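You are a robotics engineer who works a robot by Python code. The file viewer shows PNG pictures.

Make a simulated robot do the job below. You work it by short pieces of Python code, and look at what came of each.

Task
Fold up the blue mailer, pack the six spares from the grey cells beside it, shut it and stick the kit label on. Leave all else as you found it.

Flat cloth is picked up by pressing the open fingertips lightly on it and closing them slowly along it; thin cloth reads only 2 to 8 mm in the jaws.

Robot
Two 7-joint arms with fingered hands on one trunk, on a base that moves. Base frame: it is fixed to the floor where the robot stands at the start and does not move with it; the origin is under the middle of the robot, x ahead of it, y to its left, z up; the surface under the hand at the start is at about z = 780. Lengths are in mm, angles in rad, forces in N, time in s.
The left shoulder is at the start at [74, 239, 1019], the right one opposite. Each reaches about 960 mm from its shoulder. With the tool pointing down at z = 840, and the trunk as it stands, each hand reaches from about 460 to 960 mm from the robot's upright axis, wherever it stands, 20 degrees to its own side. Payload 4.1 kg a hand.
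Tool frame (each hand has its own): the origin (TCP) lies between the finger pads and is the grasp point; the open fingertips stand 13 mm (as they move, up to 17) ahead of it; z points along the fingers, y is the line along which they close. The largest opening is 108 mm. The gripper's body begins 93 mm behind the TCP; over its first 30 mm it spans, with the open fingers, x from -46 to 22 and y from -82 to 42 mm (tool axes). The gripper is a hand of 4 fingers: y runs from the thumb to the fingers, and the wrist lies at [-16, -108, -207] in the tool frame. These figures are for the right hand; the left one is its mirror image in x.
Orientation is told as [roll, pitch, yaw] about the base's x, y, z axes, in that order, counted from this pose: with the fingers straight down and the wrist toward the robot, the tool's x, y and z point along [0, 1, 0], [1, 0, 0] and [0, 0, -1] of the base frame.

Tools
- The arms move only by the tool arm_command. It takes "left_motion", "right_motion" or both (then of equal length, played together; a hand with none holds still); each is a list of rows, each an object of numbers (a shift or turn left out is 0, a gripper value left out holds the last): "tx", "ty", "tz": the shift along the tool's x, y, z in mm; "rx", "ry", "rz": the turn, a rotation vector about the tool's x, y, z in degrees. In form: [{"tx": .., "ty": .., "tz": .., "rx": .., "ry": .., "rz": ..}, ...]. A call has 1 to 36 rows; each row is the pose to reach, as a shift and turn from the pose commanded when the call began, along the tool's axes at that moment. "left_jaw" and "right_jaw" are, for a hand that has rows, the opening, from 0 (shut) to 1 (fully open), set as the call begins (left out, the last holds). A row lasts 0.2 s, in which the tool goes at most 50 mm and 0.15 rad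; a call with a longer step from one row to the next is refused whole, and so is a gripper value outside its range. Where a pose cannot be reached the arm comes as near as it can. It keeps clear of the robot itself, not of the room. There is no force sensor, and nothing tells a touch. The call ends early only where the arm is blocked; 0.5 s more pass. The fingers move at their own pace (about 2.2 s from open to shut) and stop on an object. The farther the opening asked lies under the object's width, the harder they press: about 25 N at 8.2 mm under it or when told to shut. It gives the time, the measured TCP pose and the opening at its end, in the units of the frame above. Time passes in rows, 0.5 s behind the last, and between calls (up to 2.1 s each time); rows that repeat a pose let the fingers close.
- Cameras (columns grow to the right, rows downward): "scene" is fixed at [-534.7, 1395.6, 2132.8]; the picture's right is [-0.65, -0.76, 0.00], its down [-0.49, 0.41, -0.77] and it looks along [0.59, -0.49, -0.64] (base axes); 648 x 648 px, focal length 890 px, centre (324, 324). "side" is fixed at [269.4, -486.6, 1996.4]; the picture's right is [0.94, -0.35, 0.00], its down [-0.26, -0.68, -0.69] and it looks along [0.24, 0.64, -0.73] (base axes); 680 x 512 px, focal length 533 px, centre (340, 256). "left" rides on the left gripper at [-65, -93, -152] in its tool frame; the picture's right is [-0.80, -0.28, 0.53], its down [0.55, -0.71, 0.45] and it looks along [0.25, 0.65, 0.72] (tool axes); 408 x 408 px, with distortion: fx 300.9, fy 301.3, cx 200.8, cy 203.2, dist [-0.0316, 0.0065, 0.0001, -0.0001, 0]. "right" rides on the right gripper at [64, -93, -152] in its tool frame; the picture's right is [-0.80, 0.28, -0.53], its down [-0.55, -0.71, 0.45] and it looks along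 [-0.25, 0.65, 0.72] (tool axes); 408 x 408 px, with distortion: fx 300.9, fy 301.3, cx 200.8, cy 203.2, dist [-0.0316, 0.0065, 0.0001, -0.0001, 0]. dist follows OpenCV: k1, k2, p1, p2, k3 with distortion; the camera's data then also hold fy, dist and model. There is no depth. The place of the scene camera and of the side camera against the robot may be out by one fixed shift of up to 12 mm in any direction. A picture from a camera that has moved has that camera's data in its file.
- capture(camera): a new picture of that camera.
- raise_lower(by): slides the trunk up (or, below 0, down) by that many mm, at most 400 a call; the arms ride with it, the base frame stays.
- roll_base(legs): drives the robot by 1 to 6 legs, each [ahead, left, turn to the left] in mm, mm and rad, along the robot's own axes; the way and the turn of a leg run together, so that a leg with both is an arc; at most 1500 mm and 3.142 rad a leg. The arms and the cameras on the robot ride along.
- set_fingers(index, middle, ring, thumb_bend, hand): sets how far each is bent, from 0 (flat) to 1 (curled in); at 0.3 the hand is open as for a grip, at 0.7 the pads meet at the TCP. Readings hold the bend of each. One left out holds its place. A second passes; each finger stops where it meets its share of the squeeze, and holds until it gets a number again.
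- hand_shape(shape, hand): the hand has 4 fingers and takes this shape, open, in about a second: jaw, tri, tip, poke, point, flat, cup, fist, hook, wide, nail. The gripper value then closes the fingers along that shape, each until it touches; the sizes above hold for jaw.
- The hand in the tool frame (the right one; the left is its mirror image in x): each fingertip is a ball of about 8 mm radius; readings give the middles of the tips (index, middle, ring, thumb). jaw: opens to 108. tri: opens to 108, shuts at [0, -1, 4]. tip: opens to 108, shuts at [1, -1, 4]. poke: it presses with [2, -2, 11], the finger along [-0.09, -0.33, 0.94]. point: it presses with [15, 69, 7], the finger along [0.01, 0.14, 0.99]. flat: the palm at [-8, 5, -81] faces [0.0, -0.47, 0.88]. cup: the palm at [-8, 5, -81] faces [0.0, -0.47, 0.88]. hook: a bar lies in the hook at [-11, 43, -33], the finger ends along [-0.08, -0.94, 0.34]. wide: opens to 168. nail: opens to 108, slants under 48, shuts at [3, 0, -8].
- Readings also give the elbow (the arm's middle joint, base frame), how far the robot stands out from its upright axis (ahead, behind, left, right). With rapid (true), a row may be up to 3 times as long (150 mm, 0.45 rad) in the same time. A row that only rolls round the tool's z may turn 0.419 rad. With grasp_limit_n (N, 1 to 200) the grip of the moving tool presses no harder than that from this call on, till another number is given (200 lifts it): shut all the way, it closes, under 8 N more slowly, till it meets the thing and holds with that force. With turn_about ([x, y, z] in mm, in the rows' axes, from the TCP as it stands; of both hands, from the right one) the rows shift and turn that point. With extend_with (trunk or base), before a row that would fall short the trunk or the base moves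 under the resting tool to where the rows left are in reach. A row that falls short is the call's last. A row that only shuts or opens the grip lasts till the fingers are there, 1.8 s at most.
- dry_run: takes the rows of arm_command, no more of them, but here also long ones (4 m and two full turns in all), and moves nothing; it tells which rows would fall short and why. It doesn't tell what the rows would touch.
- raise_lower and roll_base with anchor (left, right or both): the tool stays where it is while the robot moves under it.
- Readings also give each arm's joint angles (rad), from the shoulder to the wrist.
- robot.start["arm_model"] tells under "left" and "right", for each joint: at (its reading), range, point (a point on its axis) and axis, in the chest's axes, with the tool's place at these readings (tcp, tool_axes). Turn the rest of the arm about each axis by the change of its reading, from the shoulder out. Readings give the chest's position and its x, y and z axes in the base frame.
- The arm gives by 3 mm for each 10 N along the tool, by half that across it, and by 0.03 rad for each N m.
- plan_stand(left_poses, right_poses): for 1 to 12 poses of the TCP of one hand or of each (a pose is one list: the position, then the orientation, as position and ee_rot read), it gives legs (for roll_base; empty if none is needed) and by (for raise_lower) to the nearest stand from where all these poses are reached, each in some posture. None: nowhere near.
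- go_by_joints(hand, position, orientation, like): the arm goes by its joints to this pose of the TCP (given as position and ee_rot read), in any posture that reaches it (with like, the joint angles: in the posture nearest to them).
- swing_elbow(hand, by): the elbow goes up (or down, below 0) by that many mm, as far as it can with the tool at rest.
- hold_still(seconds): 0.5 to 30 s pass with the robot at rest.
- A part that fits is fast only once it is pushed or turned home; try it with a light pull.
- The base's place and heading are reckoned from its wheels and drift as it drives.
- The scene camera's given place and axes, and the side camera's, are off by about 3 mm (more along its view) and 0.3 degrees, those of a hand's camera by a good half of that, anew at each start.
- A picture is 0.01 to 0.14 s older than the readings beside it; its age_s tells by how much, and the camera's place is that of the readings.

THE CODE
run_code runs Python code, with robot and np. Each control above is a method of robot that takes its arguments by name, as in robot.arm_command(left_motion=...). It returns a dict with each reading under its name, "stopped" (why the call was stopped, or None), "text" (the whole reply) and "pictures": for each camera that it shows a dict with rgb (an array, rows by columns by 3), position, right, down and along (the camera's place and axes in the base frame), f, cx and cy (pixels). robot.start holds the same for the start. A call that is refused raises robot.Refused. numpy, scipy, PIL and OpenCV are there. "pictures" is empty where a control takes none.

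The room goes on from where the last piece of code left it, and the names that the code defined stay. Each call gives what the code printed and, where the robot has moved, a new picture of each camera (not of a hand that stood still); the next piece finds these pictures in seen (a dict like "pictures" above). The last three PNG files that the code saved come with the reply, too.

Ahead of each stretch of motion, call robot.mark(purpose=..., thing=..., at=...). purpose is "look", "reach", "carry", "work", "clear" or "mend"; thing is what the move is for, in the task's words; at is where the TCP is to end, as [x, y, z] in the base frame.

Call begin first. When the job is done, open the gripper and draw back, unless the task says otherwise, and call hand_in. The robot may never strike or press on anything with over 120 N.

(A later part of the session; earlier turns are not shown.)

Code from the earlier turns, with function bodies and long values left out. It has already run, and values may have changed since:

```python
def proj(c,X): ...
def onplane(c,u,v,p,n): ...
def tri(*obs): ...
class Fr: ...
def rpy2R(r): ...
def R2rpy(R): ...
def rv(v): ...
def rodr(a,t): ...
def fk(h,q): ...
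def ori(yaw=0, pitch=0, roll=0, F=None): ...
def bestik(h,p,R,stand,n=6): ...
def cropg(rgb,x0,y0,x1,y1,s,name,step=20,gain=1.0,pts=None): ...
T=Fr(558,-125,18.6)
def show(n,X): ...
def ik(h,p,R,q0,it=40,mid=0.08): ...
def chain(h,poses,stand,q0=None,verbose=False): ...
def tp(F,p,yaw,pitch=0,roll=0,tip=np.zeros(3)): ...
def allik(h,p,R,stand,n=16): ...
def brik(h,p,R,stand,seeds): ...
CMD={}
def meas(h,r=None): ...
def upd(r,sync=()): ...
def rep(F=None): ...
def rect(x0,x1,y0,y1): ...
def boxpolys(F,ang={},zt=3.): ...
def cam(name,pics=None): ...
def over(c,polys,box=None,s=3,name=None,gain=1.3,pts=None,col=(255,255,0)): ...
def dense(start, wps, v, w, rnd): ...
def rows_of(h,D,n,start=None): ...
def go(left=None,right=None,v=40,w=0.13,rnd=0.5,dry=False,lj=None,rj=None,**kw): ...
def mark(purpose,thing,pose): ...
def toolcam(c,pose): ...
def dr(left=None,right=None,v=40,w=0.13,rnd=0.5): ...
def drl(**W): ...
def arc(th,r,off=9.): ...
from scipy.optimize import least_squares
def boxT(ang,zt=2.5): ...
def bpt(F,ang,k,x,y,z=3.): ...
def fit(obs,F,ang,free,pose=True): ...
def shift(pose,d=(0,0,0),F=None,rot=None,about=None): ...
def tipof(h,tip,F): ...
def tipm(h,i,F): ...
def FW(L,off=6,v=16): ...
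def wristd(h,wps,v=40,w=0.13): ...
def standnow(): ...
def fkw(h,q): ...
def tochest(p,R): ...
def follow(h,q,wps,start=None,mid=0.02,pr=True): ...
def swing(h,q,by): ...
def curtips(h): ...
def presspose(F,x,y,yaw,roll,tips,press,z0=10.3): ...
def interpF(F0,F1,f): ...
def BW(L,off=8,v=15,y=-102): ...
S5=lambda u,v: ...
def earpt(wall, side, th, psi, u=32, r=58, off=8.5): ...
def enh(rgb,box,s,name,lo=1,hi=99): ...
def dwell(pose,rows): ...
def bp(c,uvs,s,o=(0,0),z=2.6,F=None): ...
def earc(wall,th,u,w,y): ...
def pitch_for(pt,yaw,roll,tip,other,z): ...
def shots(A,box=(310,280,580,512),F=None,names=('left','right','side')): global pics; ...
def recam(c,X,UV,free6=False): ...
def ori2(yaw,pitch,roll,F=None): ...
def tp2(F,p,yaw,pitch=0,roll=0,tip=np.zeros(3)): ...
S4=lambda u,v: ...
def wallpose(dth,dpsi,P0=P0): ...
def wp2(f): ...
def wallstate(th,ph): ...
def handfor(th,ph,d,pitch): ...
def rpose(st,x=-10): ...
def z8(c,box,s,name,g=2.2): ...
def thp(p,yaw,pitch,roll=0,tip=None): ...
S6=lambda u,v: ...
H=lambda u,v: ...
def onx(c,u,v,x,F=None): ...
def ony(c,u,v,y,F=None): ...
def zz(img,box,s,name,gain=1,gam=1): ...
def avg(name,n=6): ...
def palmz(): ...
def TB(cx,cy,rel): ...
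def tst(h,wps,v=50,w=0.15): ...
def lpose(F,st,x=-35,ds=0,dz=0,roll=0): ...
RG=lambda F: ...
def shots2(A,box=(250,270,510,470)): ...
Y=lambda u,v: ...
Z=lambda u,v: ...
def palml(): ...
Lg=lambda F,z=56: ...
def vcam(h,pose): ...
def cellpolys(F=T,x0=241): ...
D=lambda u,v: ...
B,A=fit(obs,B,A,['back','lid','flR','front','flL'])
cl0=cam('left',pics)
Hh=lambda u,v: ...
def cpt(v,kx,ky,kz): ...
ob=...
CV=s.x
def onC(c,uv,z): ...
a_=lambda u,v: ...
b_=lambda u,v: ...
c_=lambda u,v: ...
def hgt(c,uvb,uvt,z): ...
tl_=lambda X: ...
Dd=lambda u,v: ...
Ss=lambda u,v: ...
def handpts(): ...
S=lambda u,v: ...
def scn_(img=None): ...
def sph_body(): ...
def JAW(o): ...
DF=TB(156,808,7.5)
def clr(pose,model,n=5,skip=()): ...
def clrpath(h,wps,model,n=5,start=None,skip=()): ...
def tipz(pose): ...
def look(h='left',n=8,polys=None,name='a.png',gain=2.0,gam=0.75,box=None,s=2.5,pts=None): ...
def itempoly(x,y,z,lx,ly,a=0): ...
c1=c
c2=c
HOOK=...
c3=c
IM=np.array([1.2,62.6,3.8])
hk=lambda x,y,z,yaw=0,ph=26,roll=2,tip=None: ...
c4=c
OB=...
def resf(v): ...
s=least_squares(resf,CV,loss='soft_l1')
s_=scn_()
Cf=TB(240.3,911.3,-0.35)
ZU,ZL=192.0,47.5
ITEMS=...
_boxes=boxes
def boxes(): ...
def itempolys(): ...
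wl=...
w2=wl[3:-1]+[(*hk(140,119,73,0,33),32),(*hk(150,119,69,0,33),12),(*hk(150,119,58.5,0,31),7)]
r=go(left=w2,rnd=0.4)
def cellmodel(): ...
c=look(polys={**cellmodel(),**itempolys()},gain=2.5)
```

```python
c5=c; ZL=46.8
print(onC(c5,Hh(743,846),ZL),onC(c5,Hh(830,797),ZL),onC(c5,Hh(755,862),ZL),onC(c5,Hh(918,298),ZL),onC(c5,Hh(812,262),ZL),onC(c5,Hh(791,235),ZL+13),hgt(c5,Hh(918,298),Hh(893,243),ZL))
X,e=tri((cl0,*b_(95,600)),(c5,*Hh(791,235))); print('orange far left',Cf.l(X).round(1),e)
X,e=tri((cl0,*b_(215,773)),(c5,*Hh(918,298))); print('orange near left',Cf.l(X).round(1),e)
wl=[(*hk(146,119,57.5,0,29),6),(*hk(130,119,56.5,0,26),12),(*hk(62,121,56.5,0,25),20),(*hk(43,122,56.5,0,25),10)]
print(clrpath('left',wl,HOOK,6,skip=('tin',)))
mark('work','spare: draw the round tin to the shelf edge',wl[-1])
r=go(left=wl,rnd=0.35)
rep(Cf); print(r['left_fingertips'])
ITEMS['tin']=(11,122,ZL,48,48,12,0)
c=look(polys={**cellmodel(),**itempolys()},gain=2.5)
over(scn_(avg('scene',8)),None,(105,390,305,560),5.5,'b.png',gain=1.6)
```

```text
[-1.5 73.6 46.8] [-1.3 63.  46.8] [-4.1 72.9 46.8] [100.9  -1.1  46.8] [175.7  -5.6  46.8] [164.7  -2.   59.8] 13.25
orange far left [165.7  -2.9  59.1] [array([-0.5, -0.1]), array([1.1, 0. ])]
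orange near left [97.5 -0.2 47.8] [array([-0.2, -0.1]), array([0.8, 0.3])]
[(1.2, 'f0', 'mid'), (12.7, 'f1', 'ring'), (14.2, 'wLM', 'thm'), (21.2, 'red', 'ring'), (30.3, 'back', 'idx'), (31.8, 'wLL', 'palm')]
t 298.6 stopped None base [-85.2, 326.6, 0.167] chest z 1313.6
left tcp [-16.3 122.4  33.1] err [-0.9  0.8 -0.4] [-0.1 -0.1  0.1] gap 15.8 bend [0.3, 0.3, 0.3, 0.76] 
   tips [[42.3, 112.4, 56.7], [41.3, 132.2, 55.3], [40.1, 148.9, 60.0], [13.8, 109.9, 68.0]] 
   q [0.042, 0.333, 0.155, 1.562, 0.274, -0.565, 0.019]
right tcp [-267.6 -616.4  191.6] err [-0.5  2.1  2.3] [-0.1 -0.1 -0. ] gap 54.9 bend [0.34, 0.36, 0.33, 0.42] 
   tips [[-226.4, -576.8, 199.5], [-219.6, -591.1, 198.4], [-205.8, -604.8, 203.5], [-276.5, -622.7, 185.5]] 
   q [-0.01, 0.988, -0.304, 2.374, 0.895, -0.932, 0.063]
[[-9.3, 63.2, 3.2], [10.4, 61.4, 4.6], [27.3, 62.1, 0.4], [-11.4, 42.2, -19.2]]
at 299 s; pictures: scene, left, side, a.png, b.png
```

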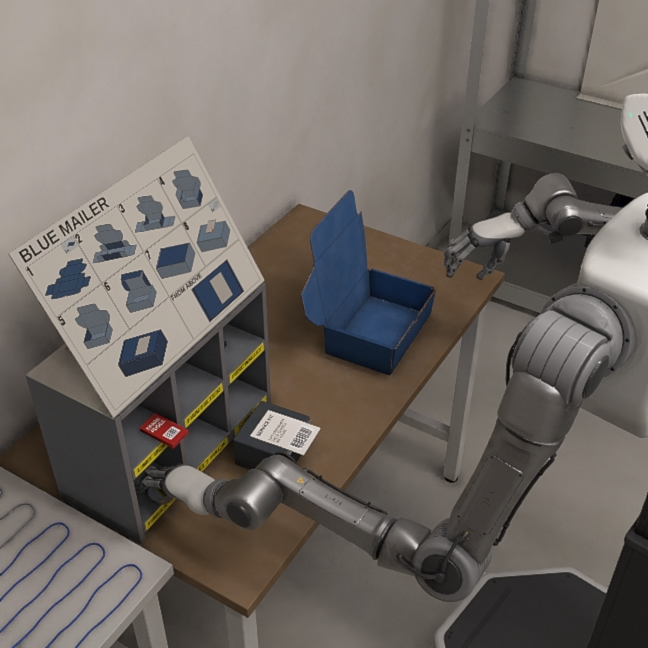

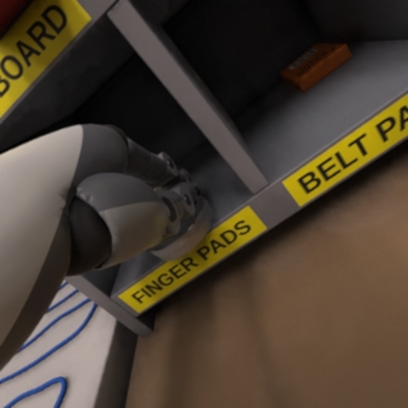

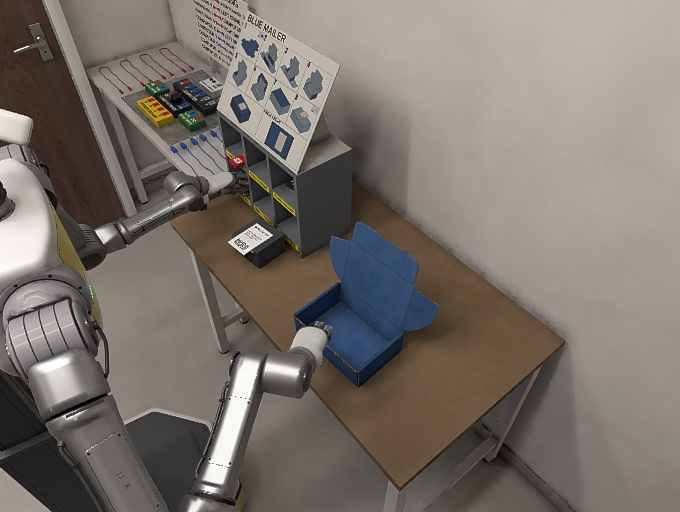

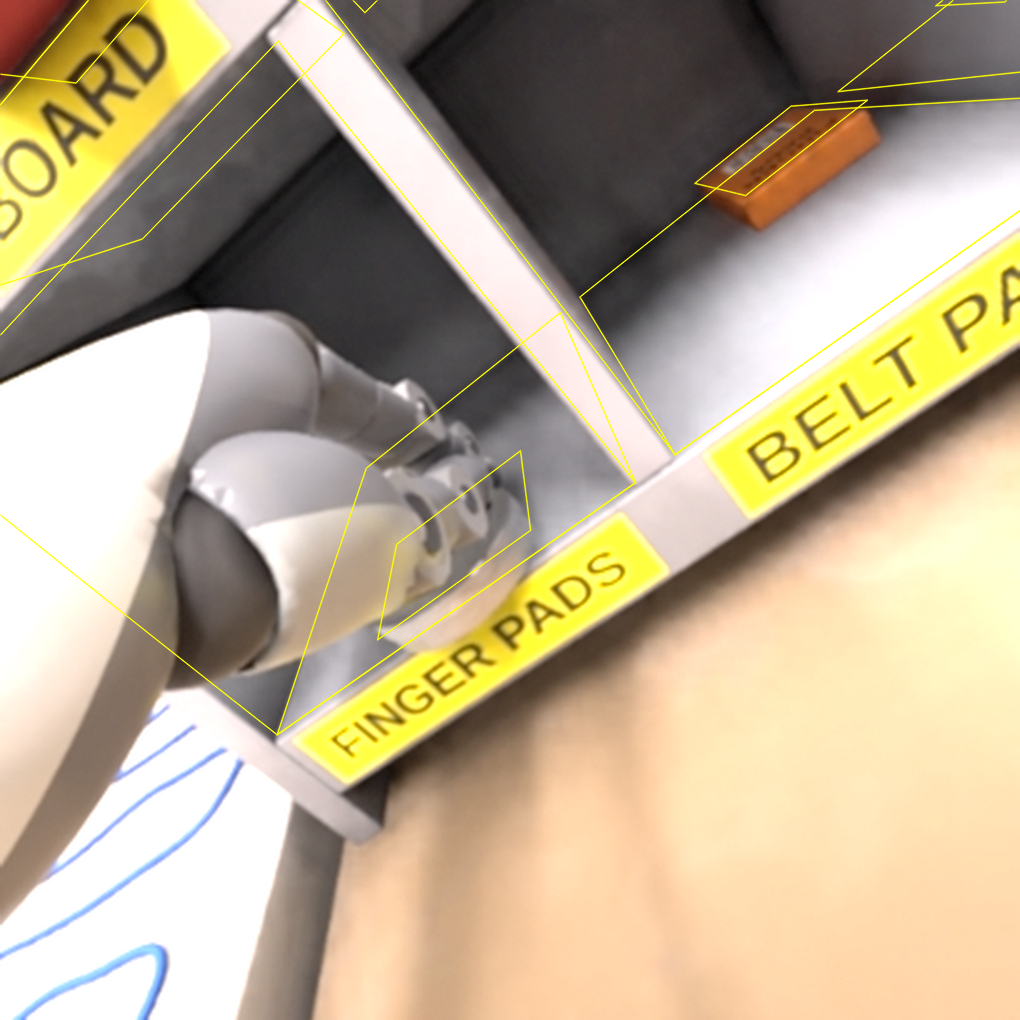

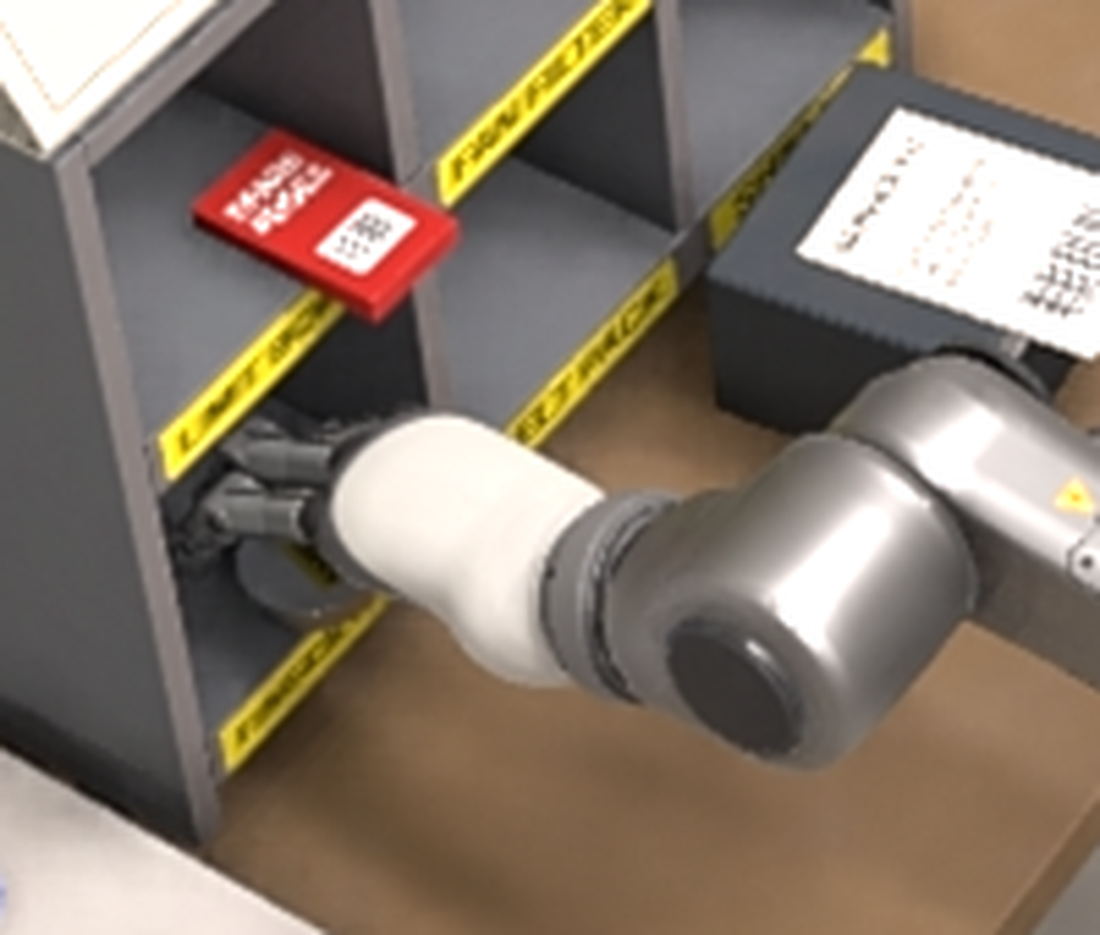

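```python
c6=c
zz(c6['rgb'],(135,180,235,280),10,'a.png',gain=2.2,gam=0.8)
for z in (ZL,ZL+1.5):
    Q=np.array([onC(c6,Hh(*p),z) for p in [(400,648),(430,653),(470,635),(505,600),(527,565)]]); print(Q[:,:2].tolist())
    s=least_squares(lambda v:np.linalg.norm(Q[:,:2]-v[:2],axis=1)-24,[10,122]); print(s.x,s.fun.round(1))
print('div foot',onC(c6,Hh(637,486),ZL),onC(c6,Hh(675,459),ZL))
for nm,cc,uvs in [('c6',c6,[(622,510),(291,741),(669,571),(348,785)]),('c5',c5,[(709,901),(806,1005),(908,795),(1001,917)])]:
    print(nm,[Cf.l(onplane(cc,*Hh(*uv),Cf.w((x_,0,0)),Cf.R[:,0])).round(1).tolist() for x_ in (-3,) for uv in uvs])
for p5,p6 in [((709,901),(622,510)),((806,1005),(669,571)),((908,795),(705,456)),((1001,917),(751,519)),((743,846),(637,486))]:
    X,e=tri((c5,*Hh(*p5)),(c6,*Hh(*p6))); print(Cf.l(X).round(1),e)
```

```text
[[-0.1, 151.0], [-12.1, 139.2], [-16.1, 126.1], [-11.6, 115.0], [-3.0, 107.6]]
[  8.45773599 128.34726034] [ 0.2 -0.8  0.7  0.1 -0.3]
[[-3.1, 149.2], [-14.9, 137.7], [-18.8, 124.8], [-14.4, 113.9], [-6.0, 106.6]]
[  5.8427855  126.93656652] [-0.  -0.6  0.7  0.1 -0.5]
div foot [-2.3 73.9 46.8] [-2.2 63.  46.8]
c6 [[-3.0, 80.3, 44.2], [-3.0, 195.1, 44.0], [-3.0, 81.0, 22.2], [-3.0, 194.9, 21.2]]
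c5 [[-3.0, 80.2, 43.8], [-3.0, 80.3, 22.8], [-3.0, 56.4, 44.0], [-3.0, 56.3, 22.3]]
[-3.4 80.1 44.4] [array([-0.4,  0. ]), array([ 0.2, -0. ])]
[-2.1 80.9 21.5] [array([-0.7,  0.1]), array([ 0.3, -0.1])]
[-1.8 56.7 42.6] [array([-1. ,  0.5]), array([ 0.5, -0.3])]
[-2.2 56.7 21.1] [array([-1.4,  0.6]), array([ 0.6, -0.3])]
[-0.6 74.  45.9] [array([-0.3,  0.1]), array([ 0.2, -0.1])]
at 299 s; pictures: a.png
```

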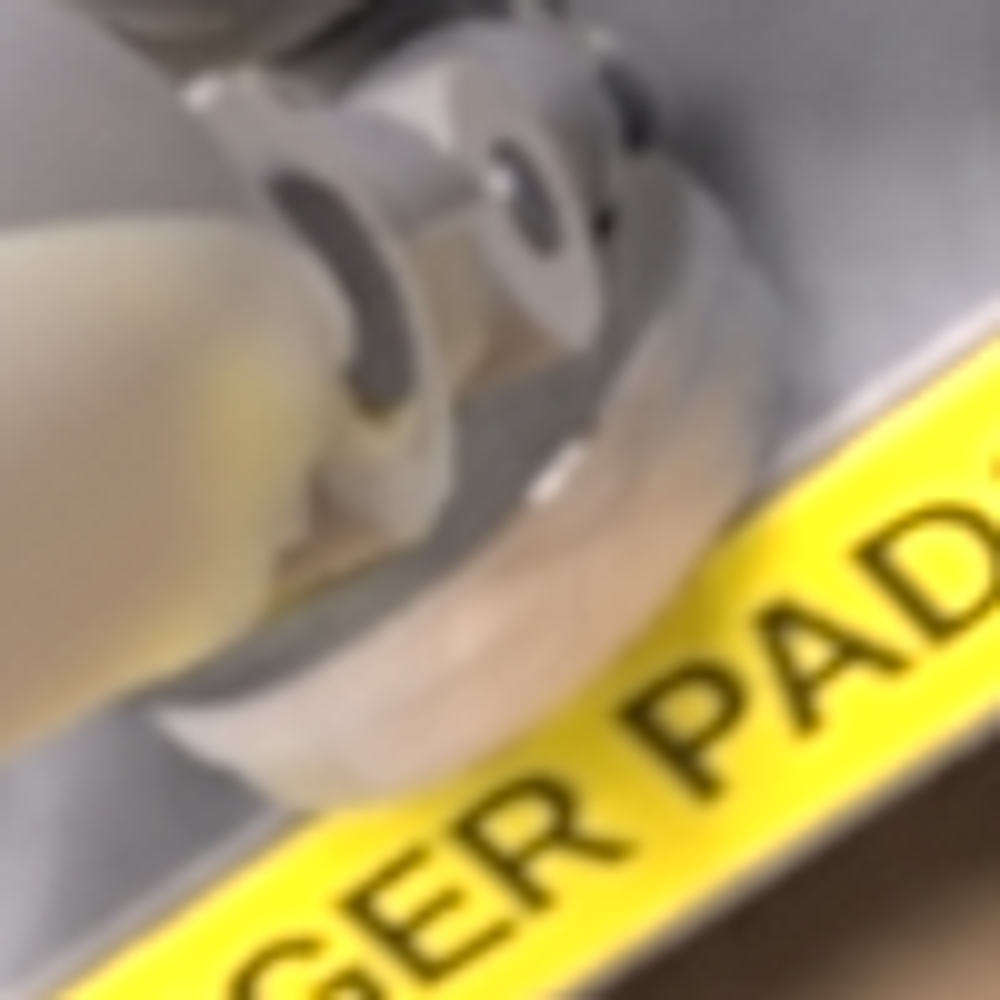

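```python
ZL=46.5
def _boxes():
    b={}
    for nm,y in (('wLL',204.8),('wLM',68.25),('wMR',-68.25),('wRR',-204.8)): b[nm]=(Cf,(-0.5,y-5.75,0),(200,y+5.75,325))
    b['f0']=(Cf,(-2.5,-211,0),(200,211,ZL)); b['f1']=(Cf,(-2.5,-211,165.3),(200,211,ZU)); b['top']=(Cf,(-2.5,-211,312.6),(200,211,330)); b['back']=(Cf,(190,-211,0),(200,211,325))
    b['disp']=(DF,(-55,-59,0),(55,59,76)); b['label']=(DF,(-85,-40,75),(30,40,80)); b['table']=(T,(0,0,-25),(613,1120,0))
    b['bF']=(B,(-88,-123,0),(-78,123,82)); b['bB']=(B,(78,-123,0),(88,123,82)); b['bL']=(B,(-82,111,0),(82,124,83)); b['bR']=(B,(-82,-124,0),(82,-111,83)); b['lid']=(B,(84,-180,80),(125,180,310))
    return b
HOOK=HOOK+[('lat',-55,-108,-207,44)]
ITEMS['tin']=(4.5,126,ZL,48,48,12,0); ITEMS['orange']=(131.5,-23.5,ZL,67,45,13,-2)
wl=[(*hk(37.5,123,56.5,0,25),5),(*hk(41,123,62,0,25),6),(*hk(39,122,74,0,25),10)]
w2=[hk(-28,112,80,-2,26),hk(-48,50,80,-3,27),hk(-25,-15,76,-2,28),(*hk(40,-22,73,0,29),36),(*hk(120,-23,72,0,32),34),(*hk(168,-23,70.5,0,36),20),(*hk(176,-23,67,0,36),8),(*hk(176.5,-23,60,0,33.5),6)]
print(clrpath('left',w2,HOOK,8,start=wl[-1][:2]),dr(left=wl+w2),wristd('left',wl+w2))
for P in w2[-4:]: print(clr(P[:2],HOOK,5))
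```

```text
[(-0.3, 'orange', 'tht'), (0.5, 'label', 'cam'), (2.8, 'back', 'idx'), (4.5, 'disp', 'cam'), (5.1, 'f0', 'mid'), (8.5, 'tin', 'mid'), (9.3, 'wMR', 'thm'), (10.1, 'f1', 'ring')] n=20 every row is in reach [569, 567, 565, 561, 547, 521, 498, 482, 479, 488, 510, 536, 563, 589, 610, 627, 642, 649, 651, 651]
[(4.1, 'orange', 'mid'), (9.2, 'wMR', 'thm'), (17.1, 'f0', 'mid'), (18.8, 'f1', 'palm'), (20.2, 'label', 'cam')]
[(2.6, 'label', 'cam'), (2.8, 'orange', 'mid'), (6.6, 'disp', 'cam'), (9.5, 'wMR', 'thm'), (10.4, 'f1', 'ring')]
[(-0.9, 'label', 'cam'), (3.1, 'disp', 'cam'), (3.4, 'back', 'idx'), (4.4, 'orange', 'mid'), (9.5, 'wMR', 'thm')]
[(-0.3, 'orange', 'tht'), (2.2, 'label', 'cam'), (2.8, 'back', 'idx'), (5.1, 'f0', 'mid'), (6.2, 'disp', 'cam')]
at 299 s; pictures: scene, side
```

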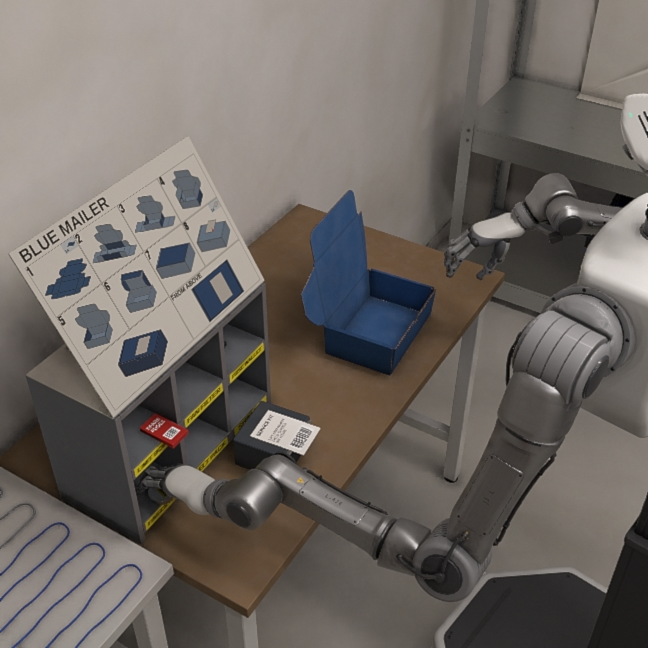

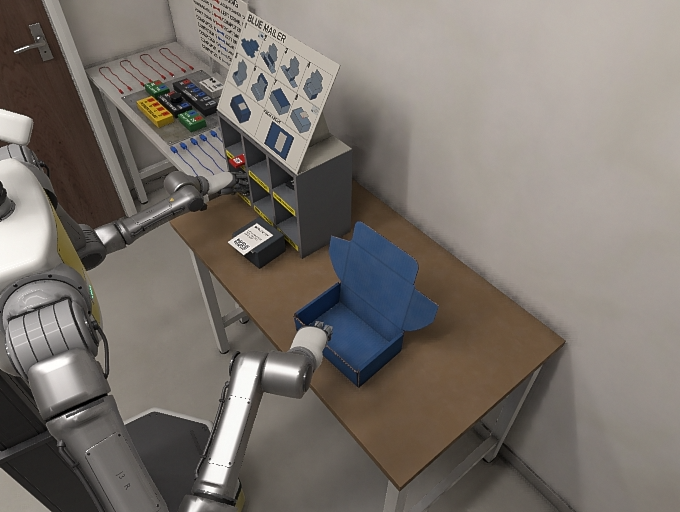

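```python
w2=[hk(-28,112,80,-2,26),hk(-50,55,80,-4,27,0),hk(-25,-8,76,-5,28,-2),(*hk(40,-19,73,-5,29,-3),36),(*hk(120,-22,72.5,-5,31.5,-3),34),(*hk(167,-23,71,-5,34.5,-3),20),(*hk(175,-23,67.5,-5,34,-3),8),(*hk(175.5,-23,59,-5,31.5,-3),6)]
print(clrpath('left',w2,HOOK,8,start=wl[-1][:2]))
for P in w2[-3:]: print(clr(P[:2],HOOK,6))
mark('work','spare: draw the round tin to the shelf edge',wl[0])
r=go(left=wl,rnd=0.3)
mark('reach','spare: orange pack, bottom-middle cell',w2[-1])
r=go(left=w2,rnd=0.4)
rep(Cf); print(r['left_fingertips'],Cf.l(r['left_elbow']))
c=look(polys={**cellmodel(),**itempolys()},gain=2.5)
over(scn_(avg('scene',8)),None,(125,380,325,550),5.5,'b.png',gain=1.6)
```

```text
[(0.8, 'orange', 'tht'), (3.3, 'f0', 'mid'), (4.7, 'back', 'idx'), (5.4, 'f1', 'ring'), (8.5, 'tin', 'mid'), (11.6, 'disp', 'thi'), (14.4, 'label', 'cam'), (16.6, 'wLM', 'ring')]
[(2.5, 'orange', 'mid'), (5.7, 'f1', 'ring'), (13.2, 'back', 'idx'), (15.3, 'f0', 'mid'), (15.3, 'label', 'cam'), (19.0, 'wLM', 'ring')]
[(4.1, 'orange', 'mid'), (5.2, 'back', 'idx'), (5.6, 'f1', 'ring'), (11.8, 'f0', 'mid'), (13.8, 'label', 'cam'), (17.1, 'wLM', 'ring')]
[(0.8, 'orange', 'tht'), (3.3, 'f0', 'mid'), (4.7, 'back', 'idx'), (5.8, 'f1', 'ring'), (15.3, 'label', 'cam'), (16.6, 'wLM', 'ring')]
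t 303.4 stopped None base [-85.2, 326.6, 0.167] chest z 1313.9
left tcp [120.5 -19.9  30.4] err [0.3 1.  0.8] [-0.1 -0.2  0. ] gap 15.6 bend [0.29, 0.3, 0.3, 0.76] 
   tips [[175.0, -32.3, 61.3], [176.0, -12.7, 58.1], [175.8, 4.4, 61.1], [144.8, -31.3, 67.8]] 
   q [0.38, 0.229, 0.033, 1.117, 0.159, -0.298, 0.126]
right tcp [-267.8 -616.8  191.5] err [-0.7  1.6  2.2] [-0.1 -0.1 -0. ] gap 54.9 bend [0.34, 0.36, 0.33, 0.42] 
   tips [[-226.7, -577.2, 199.4], [-219.8, -591.5, 198.3], [-206.0, -605.2, 203.4], [-276.7, -623.2, 185.4]] 
   q [-0.014, 0.988, -0.302, 2.375, 0.895, -0.93, 0.065]
[[-9.3, 63.2, 3.2], [10.4, 61.4, 4.6], [27.3, 62.1, 0.4], [-11.3, 40.8, -18.1]] [-414.73680828   -8.28337763  202.6       ]
at 303 s; pictures: scene, left, side, a.png, b.png
```

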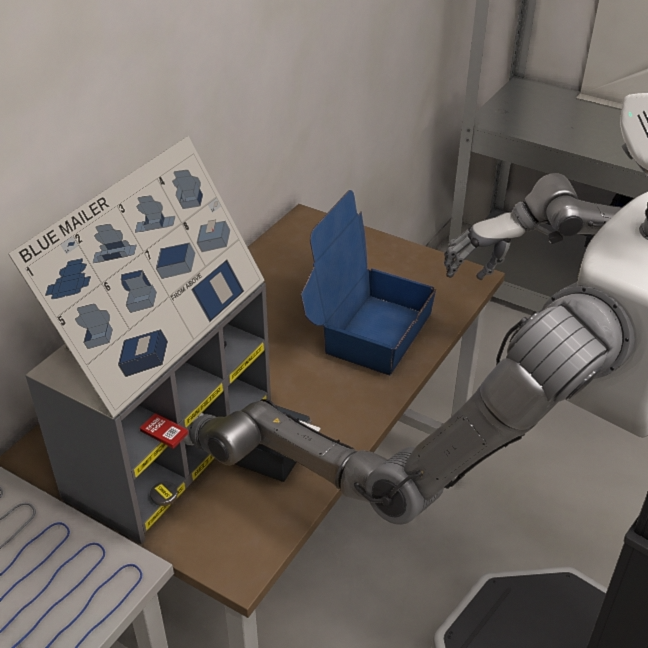

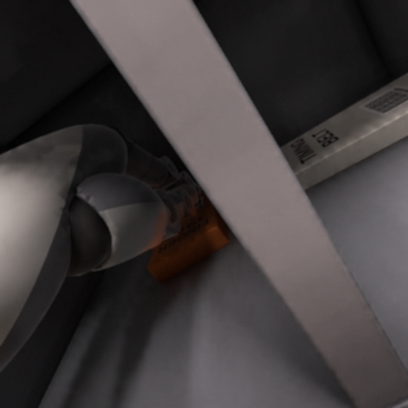

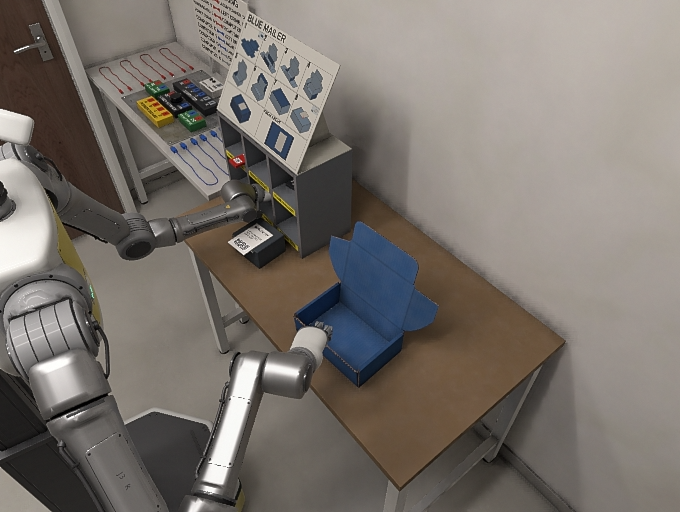

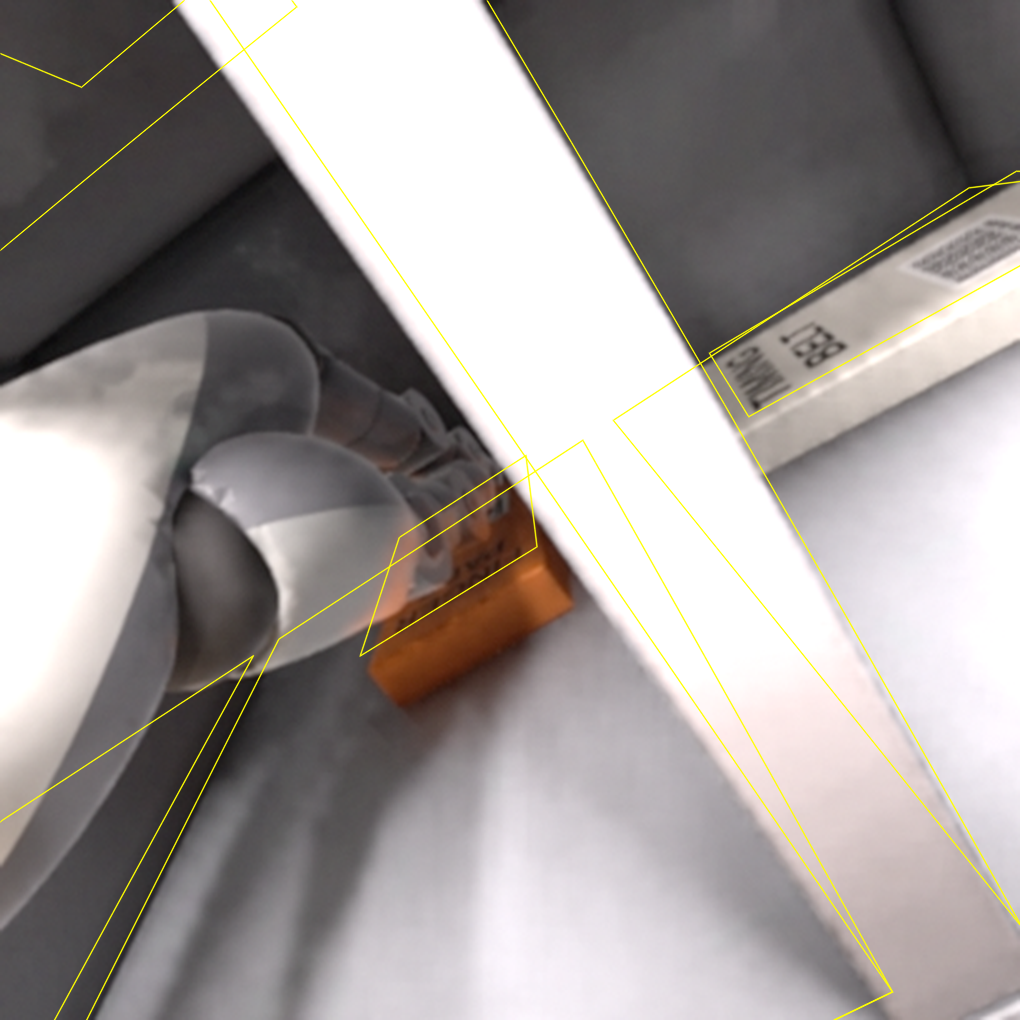

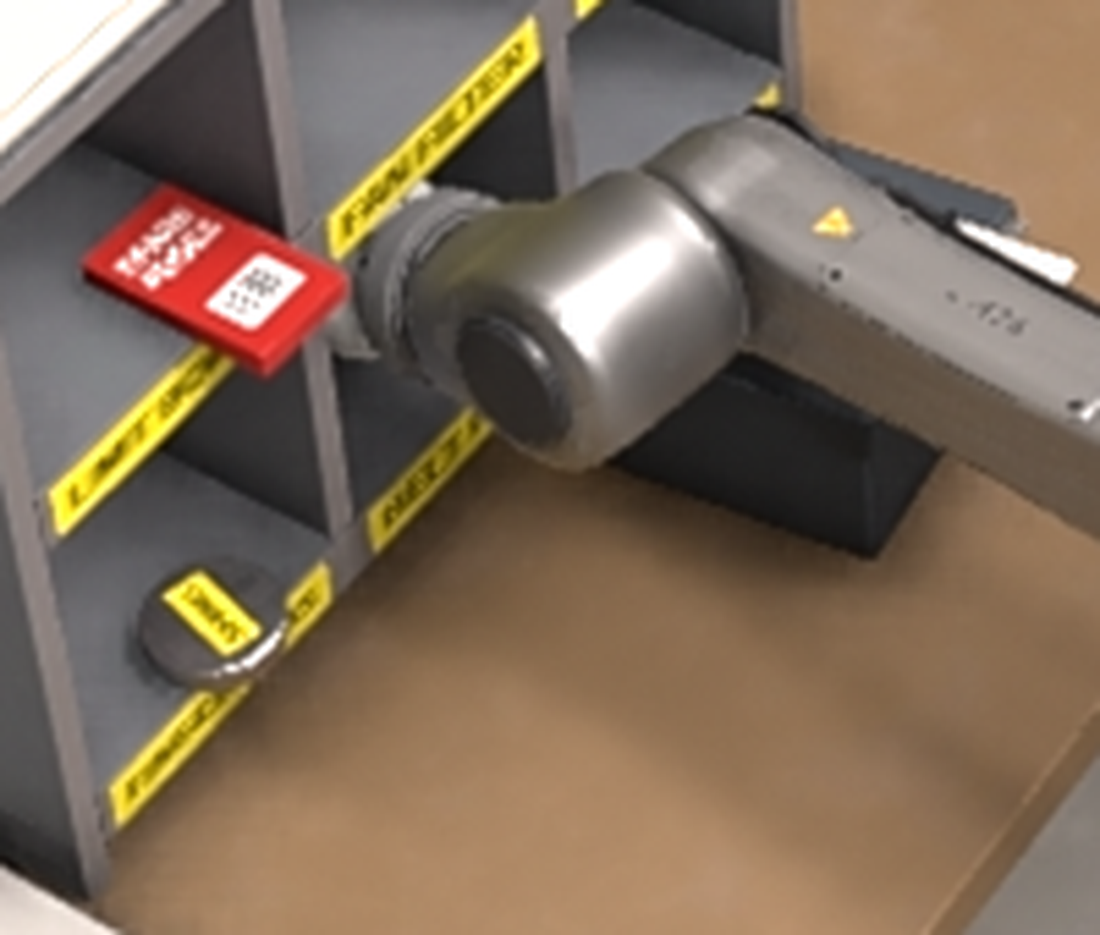

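```python
c7=c
wl=[(*hk(168,-23,58,-5,30.5,-2),7),(*hk(145,-20,56.5,-5,27.5,0),14),(*hk(70,3,56.5,-9,24,1),20),(*hk(51,8,56.5,-10,24,1),10)]
print(clrpath('left',wl,HOOK,6,skip=('orange',)))
mark('work','spare: draw the orange pack to the shelf edge',wl[-1])
r=go(left=wl,rnd=0.35)
rep(Cf); print(r['left_fingertips'])
ITEMS['orange']=(10,14,ZL,67,45,13,-10)
c=look(polys={**cellmodel(),**itempolys()},gain=2.2)
over(scn_(avg('scene',8)),None,(125,380,325,550),5.5,'b.png',gain=1.6)
```

```text
[(-0.5, 'wLM', 'palm'), (1.4, 'f0', 'mid'), (3.4, 'f1', 'ring'), (4.8, 'back', 'idx'), (15.3, 'label', 'cam'), (19.3, 'disp', 'cam')]
t 306.1 stopped None base [-85.2, 326.6, 0.167] chest z 1314.2
left tcp [-9.  17.7 33.9] err [-2.   0.3 -0.6] [-0.  -0.2  0.2] gap 16.6 bend [0.28, 0.3, 0.3, 0.76] 
   tips [[48.2, -2.1, 57.1], [49.7, 17.7, 55.1], [51.5, 34.5, 59.5], [18.3, 0.9, 67.0]] 
   q [0.059, 0.368, -0.063, 1.609, 0.25, -0.574, 0.119]
right tcp [-267.8 -616.6  191.5] err [-0.7  1.8  2.2] [-0.1 -0.1 -0. ] gap 54.9 bend [0.34, 0.36, 0.33, 0.42] 
   tips [[-226.6, -577.0, 199.4], [-219.8, -591.3, 198.3], [-205.9, -605.0, 203.4], [-276.7, -623.0, 185.4]] 
   q [-0.012, 0.988, -0.304, 2.374, 0.895, -0.932, 0.063]
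[[-9.3, 64.1, 3.2], [10.4, 61.4, 4.6], [27.3, 62.1, 0.4], [-11.3, 40.8, -18.1]]
at 306 s; pictures: scene, left, side, a.png, b.png
```

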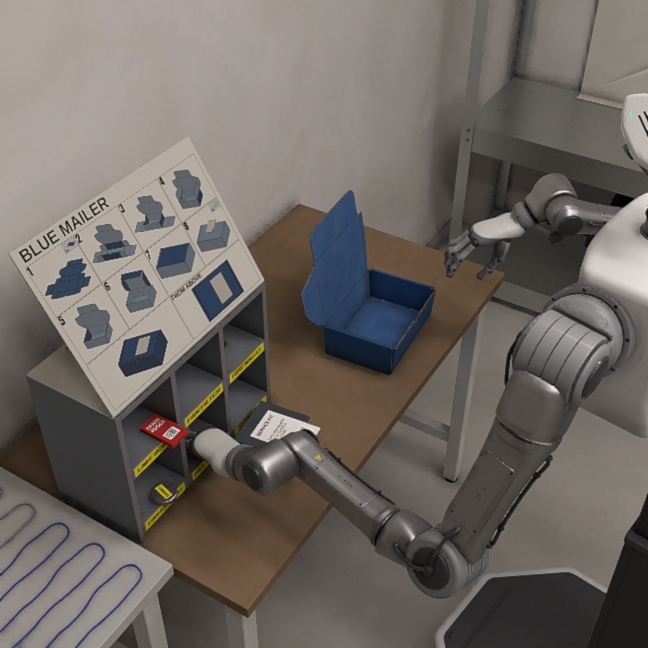

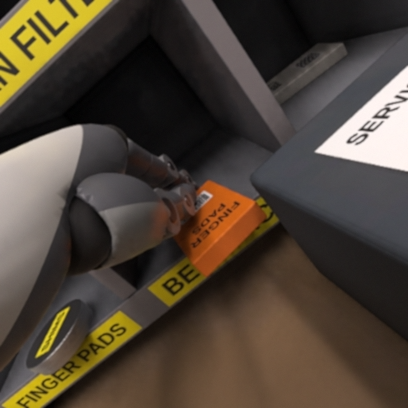

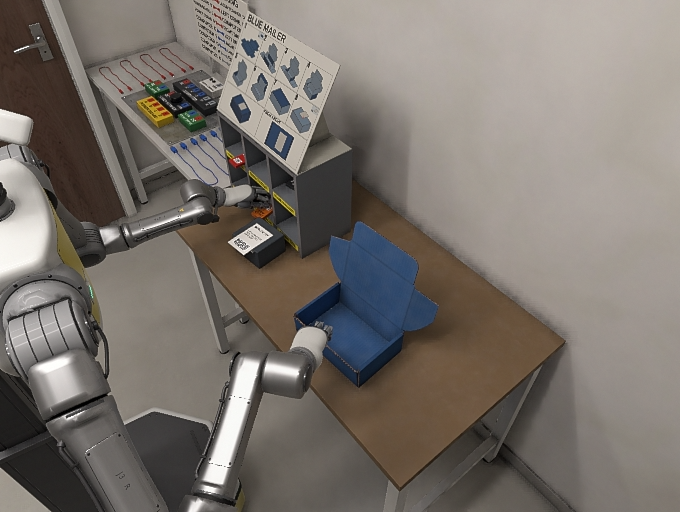

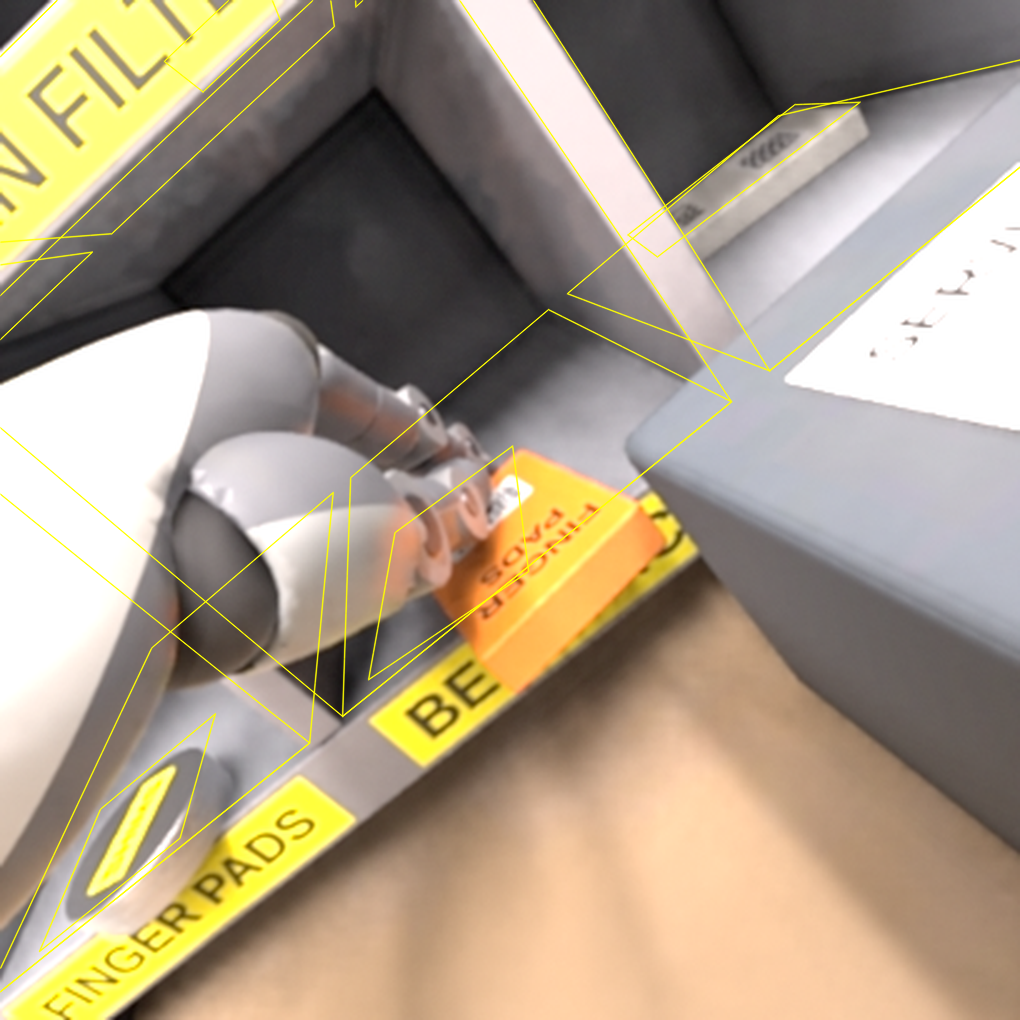

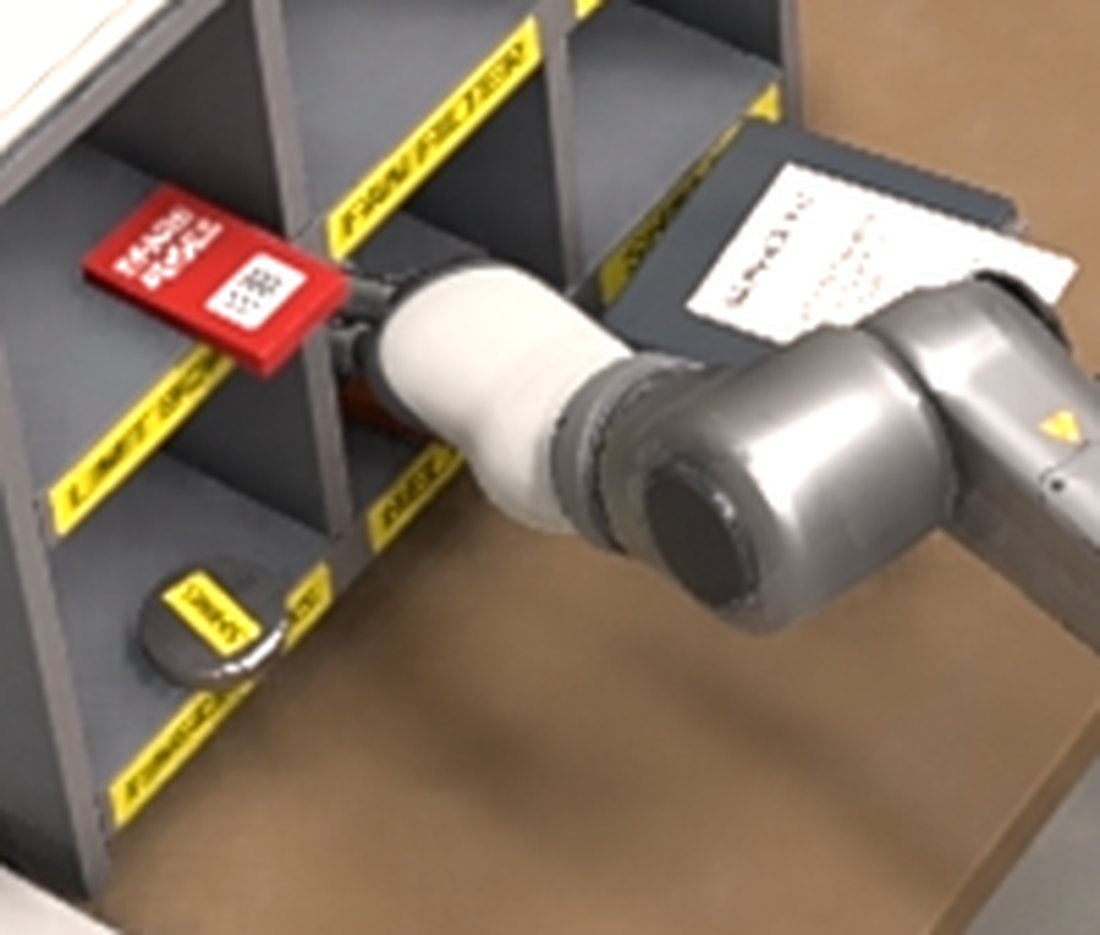

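```python
c8=c
print('ref',onC(c8,Hh(343,718),ZL),onC(c8,Hh(311,745),ZL))
Q=np.array([onC(c8,Hh(516,695),ZL),onC(c8,Hh(665,543),ZL),onC(c8,Hh(478,657),ZL+13),onC(c8,Hh(636,503),ZL+13),onC(c8,Hh(521,448),ZL+13)]); print(Q)
for nm,p0,p1 in [('disp corner',Hh(873,590),Hh(626,442)),('label corner',Hh(950,578),Hh(785,381)),('belt near right',b_(1065,228),Hh(869,134)),('belt near right top',b_(1040,185),Hh(857,104)),('belt far right top',b_(905,103),Hh(795,106))]:
    X,e=tri((cl0,*p0),(c8,*p1)); print(nm,Cf.l(X).round(1),e)
print('disp bottom',onC(c8,Hh(800,683),0))
print('belt near edge',[onC(c7,Hh(*p),ZL-0.7) for p in [(765,472),(1018,335)]],'top',[onC(c7,Hh(*p),ZL+9.3) for p in [(742,430),(1018,283),(715,360),(1018,183)]])
print('belt text',onC(c7,Hh(757,380),ZL+9.3),onC(c7,Hh(813,347),ZL+9.3),onC(c7,Hh(980,250),ZL+9.3))
zz(c7['rgb'],(270,50,408,200),7,'a.png',gain=3,gam=0.8)
cd=cam('side',{'side':robot.capture(camera='side')['pictures']['side']}); cd['rgb']=avg('side',12)
dp={'d':DF.w(np.array([(-55,-59,76),(55,-59,76),(55,59,76),(-55,59,76)],float)),'db':DF.w(np.array([(-55,-59,0),(55,-59,0),(55,59,0),(-55,59,0)],float))}
over(cd,{**cellmodel(),**itempolys(),**dp},(220,170,320,275),10,'b.png',gain=1.8)
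```

```text
ref [-1.2 62.2 46.5] [-1.7 73.2 46.5]
[[-40.3  14.5  46.5]
 [-30.6 -27.9  46.5]
 [-41.4  14.1  59.5]
 [-33.1 -28.2  59.5]
 [ 32.9 -15.7  59.5]]
disp corner [-37.4 -34.1  73.3] [array([-0.5,  0.5]), array([ 0.9, -1.3])]
label corner [-53.  -58.9  70.6] [array([-0.4,  0.1]), array([ 0.7, -0.3])]
belt near right [  92.5 -174.6   44.6] [array([-0.4,  0. ]), array([ 0.4, -0. ])]
belt near right top [  87.3 -172.    57.2] [array([-0.1,  0. ]), array([0., 0.])]
belt far right top [ 144.6 -183.7   56. ] [array([-0.1,  0. ]), array([0., 0.])]
disp bottom [-37.1 -31.9   0. ]
belt near edge [array([ 99.6, -91.1,  45.8]), array([  91.9, -141. ,   45.8])] top [array([100.3, -91.4,  55.8]), array([  88.9, -142.7,   55.8]), array([ 152.5, -103.3,   55.8]), array([ 138.2, -179.5,   55.8])]
belt text [ 120.9 -103.1   55.8] [ 119.2 -116.4   55.8] [ 113.8 -152.7   55.8]
at 306 s; pictures: a.png, b.png
```

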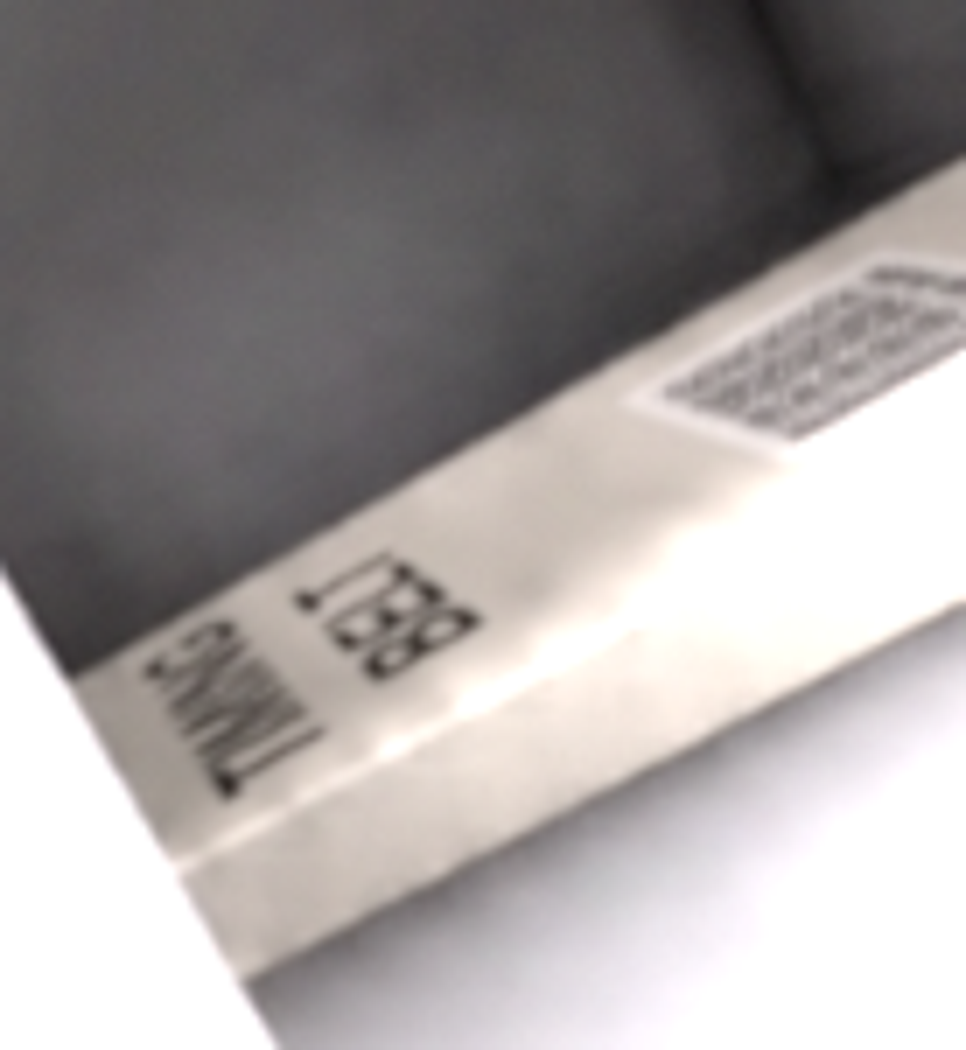

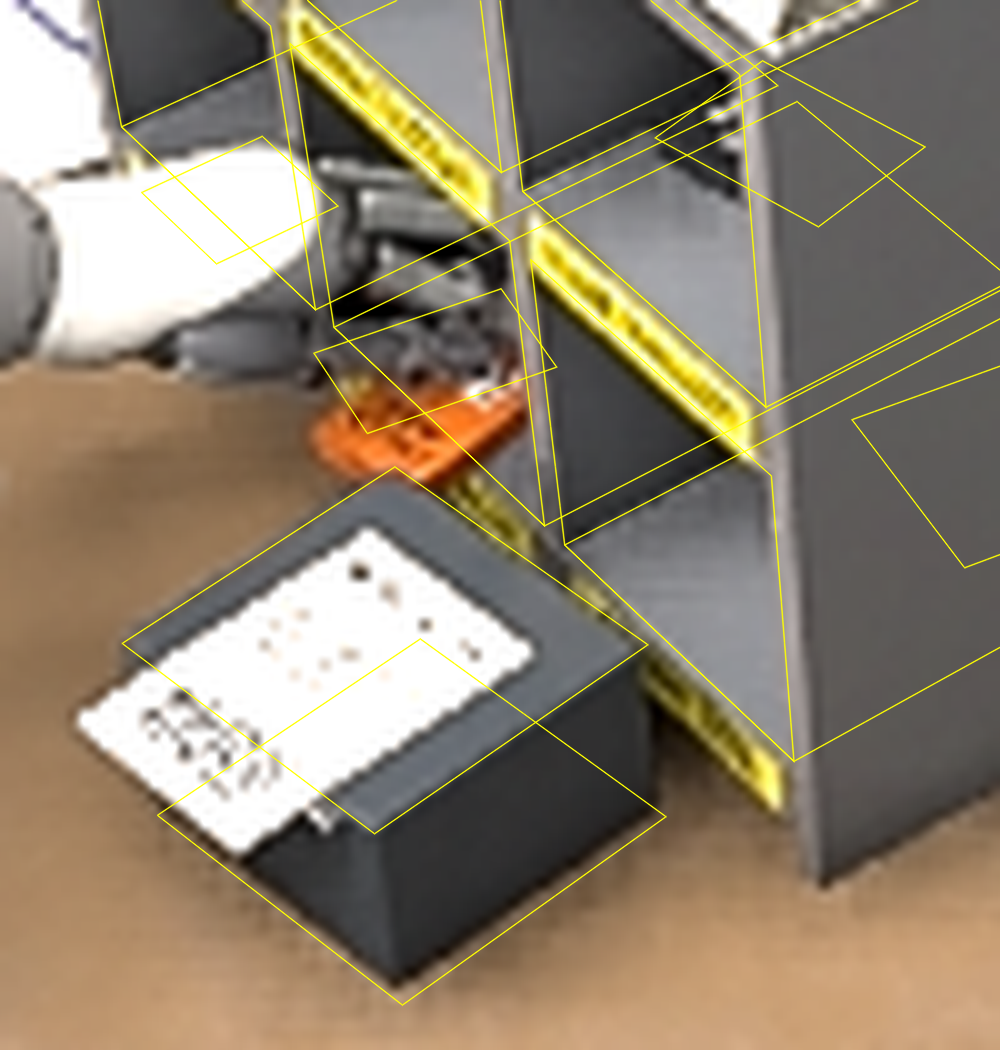

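```python
cs8=[dict(robot.capture(camera='left')['pictures']['left']) for _ in range(3)]
print([Cf.l(x['position']).round(1) for x in cs8])
c8['rgb']=avg('left',24); cd['rgb']=avg('side',24)
zz(c8['rgb'],(130,160,290,310),7,'a.png',gain=1.7,gam=0.85)
zz(cd['rgb'],(245,200,280,228),30,'b.png',gain=1.5)
# pack size from the two earlier views, each tied to the cell's own corners
print('cl0',[onC(cl0,b_(*p),60) for p in [(95,600),(275,475),(385,585),(180,720)]])
print('c5',[onC(c5,Hh(*p),59.5) for p in [(791,235),(893,243)]],onC(c5,Hh(622,388),46.5))
print('c6',[onC(c6,Hh(*p),59.5) for p in [(697,184),(745,198),(866,105)]],onC(c6,Hh(760,231),46.5),onC(c6,Hh(882,142),46.5))
print('c3',[onC(c3,Hh(*p),59.5) for p in [(833,497),(935,443),(993,476),(905,537)]])
print('c2',[onC(c2,Hh(*p),59.5) for p in [(793,556),(888,497),(948,535),(858,590)]])
```

```text
[array([-164.7,  -22.2,  132.1]), array([-164.7,  -22.2,  132.1]), array([-164.7,  -22.2,  132.1])]
cl0 [array([162.5,  -3.3,  60. ]), array([162.1, -48.2,  60. ]), array([ 97.1, -45. ,  60. ]), array([98.9, -0.9, 60. ])]
c5 [array([166.1,  -2.3,  59.5]), array([101.9,  -2.6,  59.5])] [193.4  62.4  46.5]
c6 [array([162.3,  -2.1,  59.5]), array([98.5, -1.2, 59.5]), array([ 96.9, -45.3,  59.5])] [101.2  -0.4  46.5] [ 97.3 -44.7  46.5]
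c3 [array([169.6,  -6.3,  59.5]), array([146.9, -52.6,  59.5]), array([ 97.6, -45.1,  59.5]), array([103.2,  -5. ,  59.5])]
c2 [array([162.4,  -2.1,  59.5]), array([153.2, -54. ,  59.5]), array([ 98.2, -44.9,  59.5]), array([105.1,  -3.1,  59.5])]
at 306 s; pictures: a.png, b.png
```

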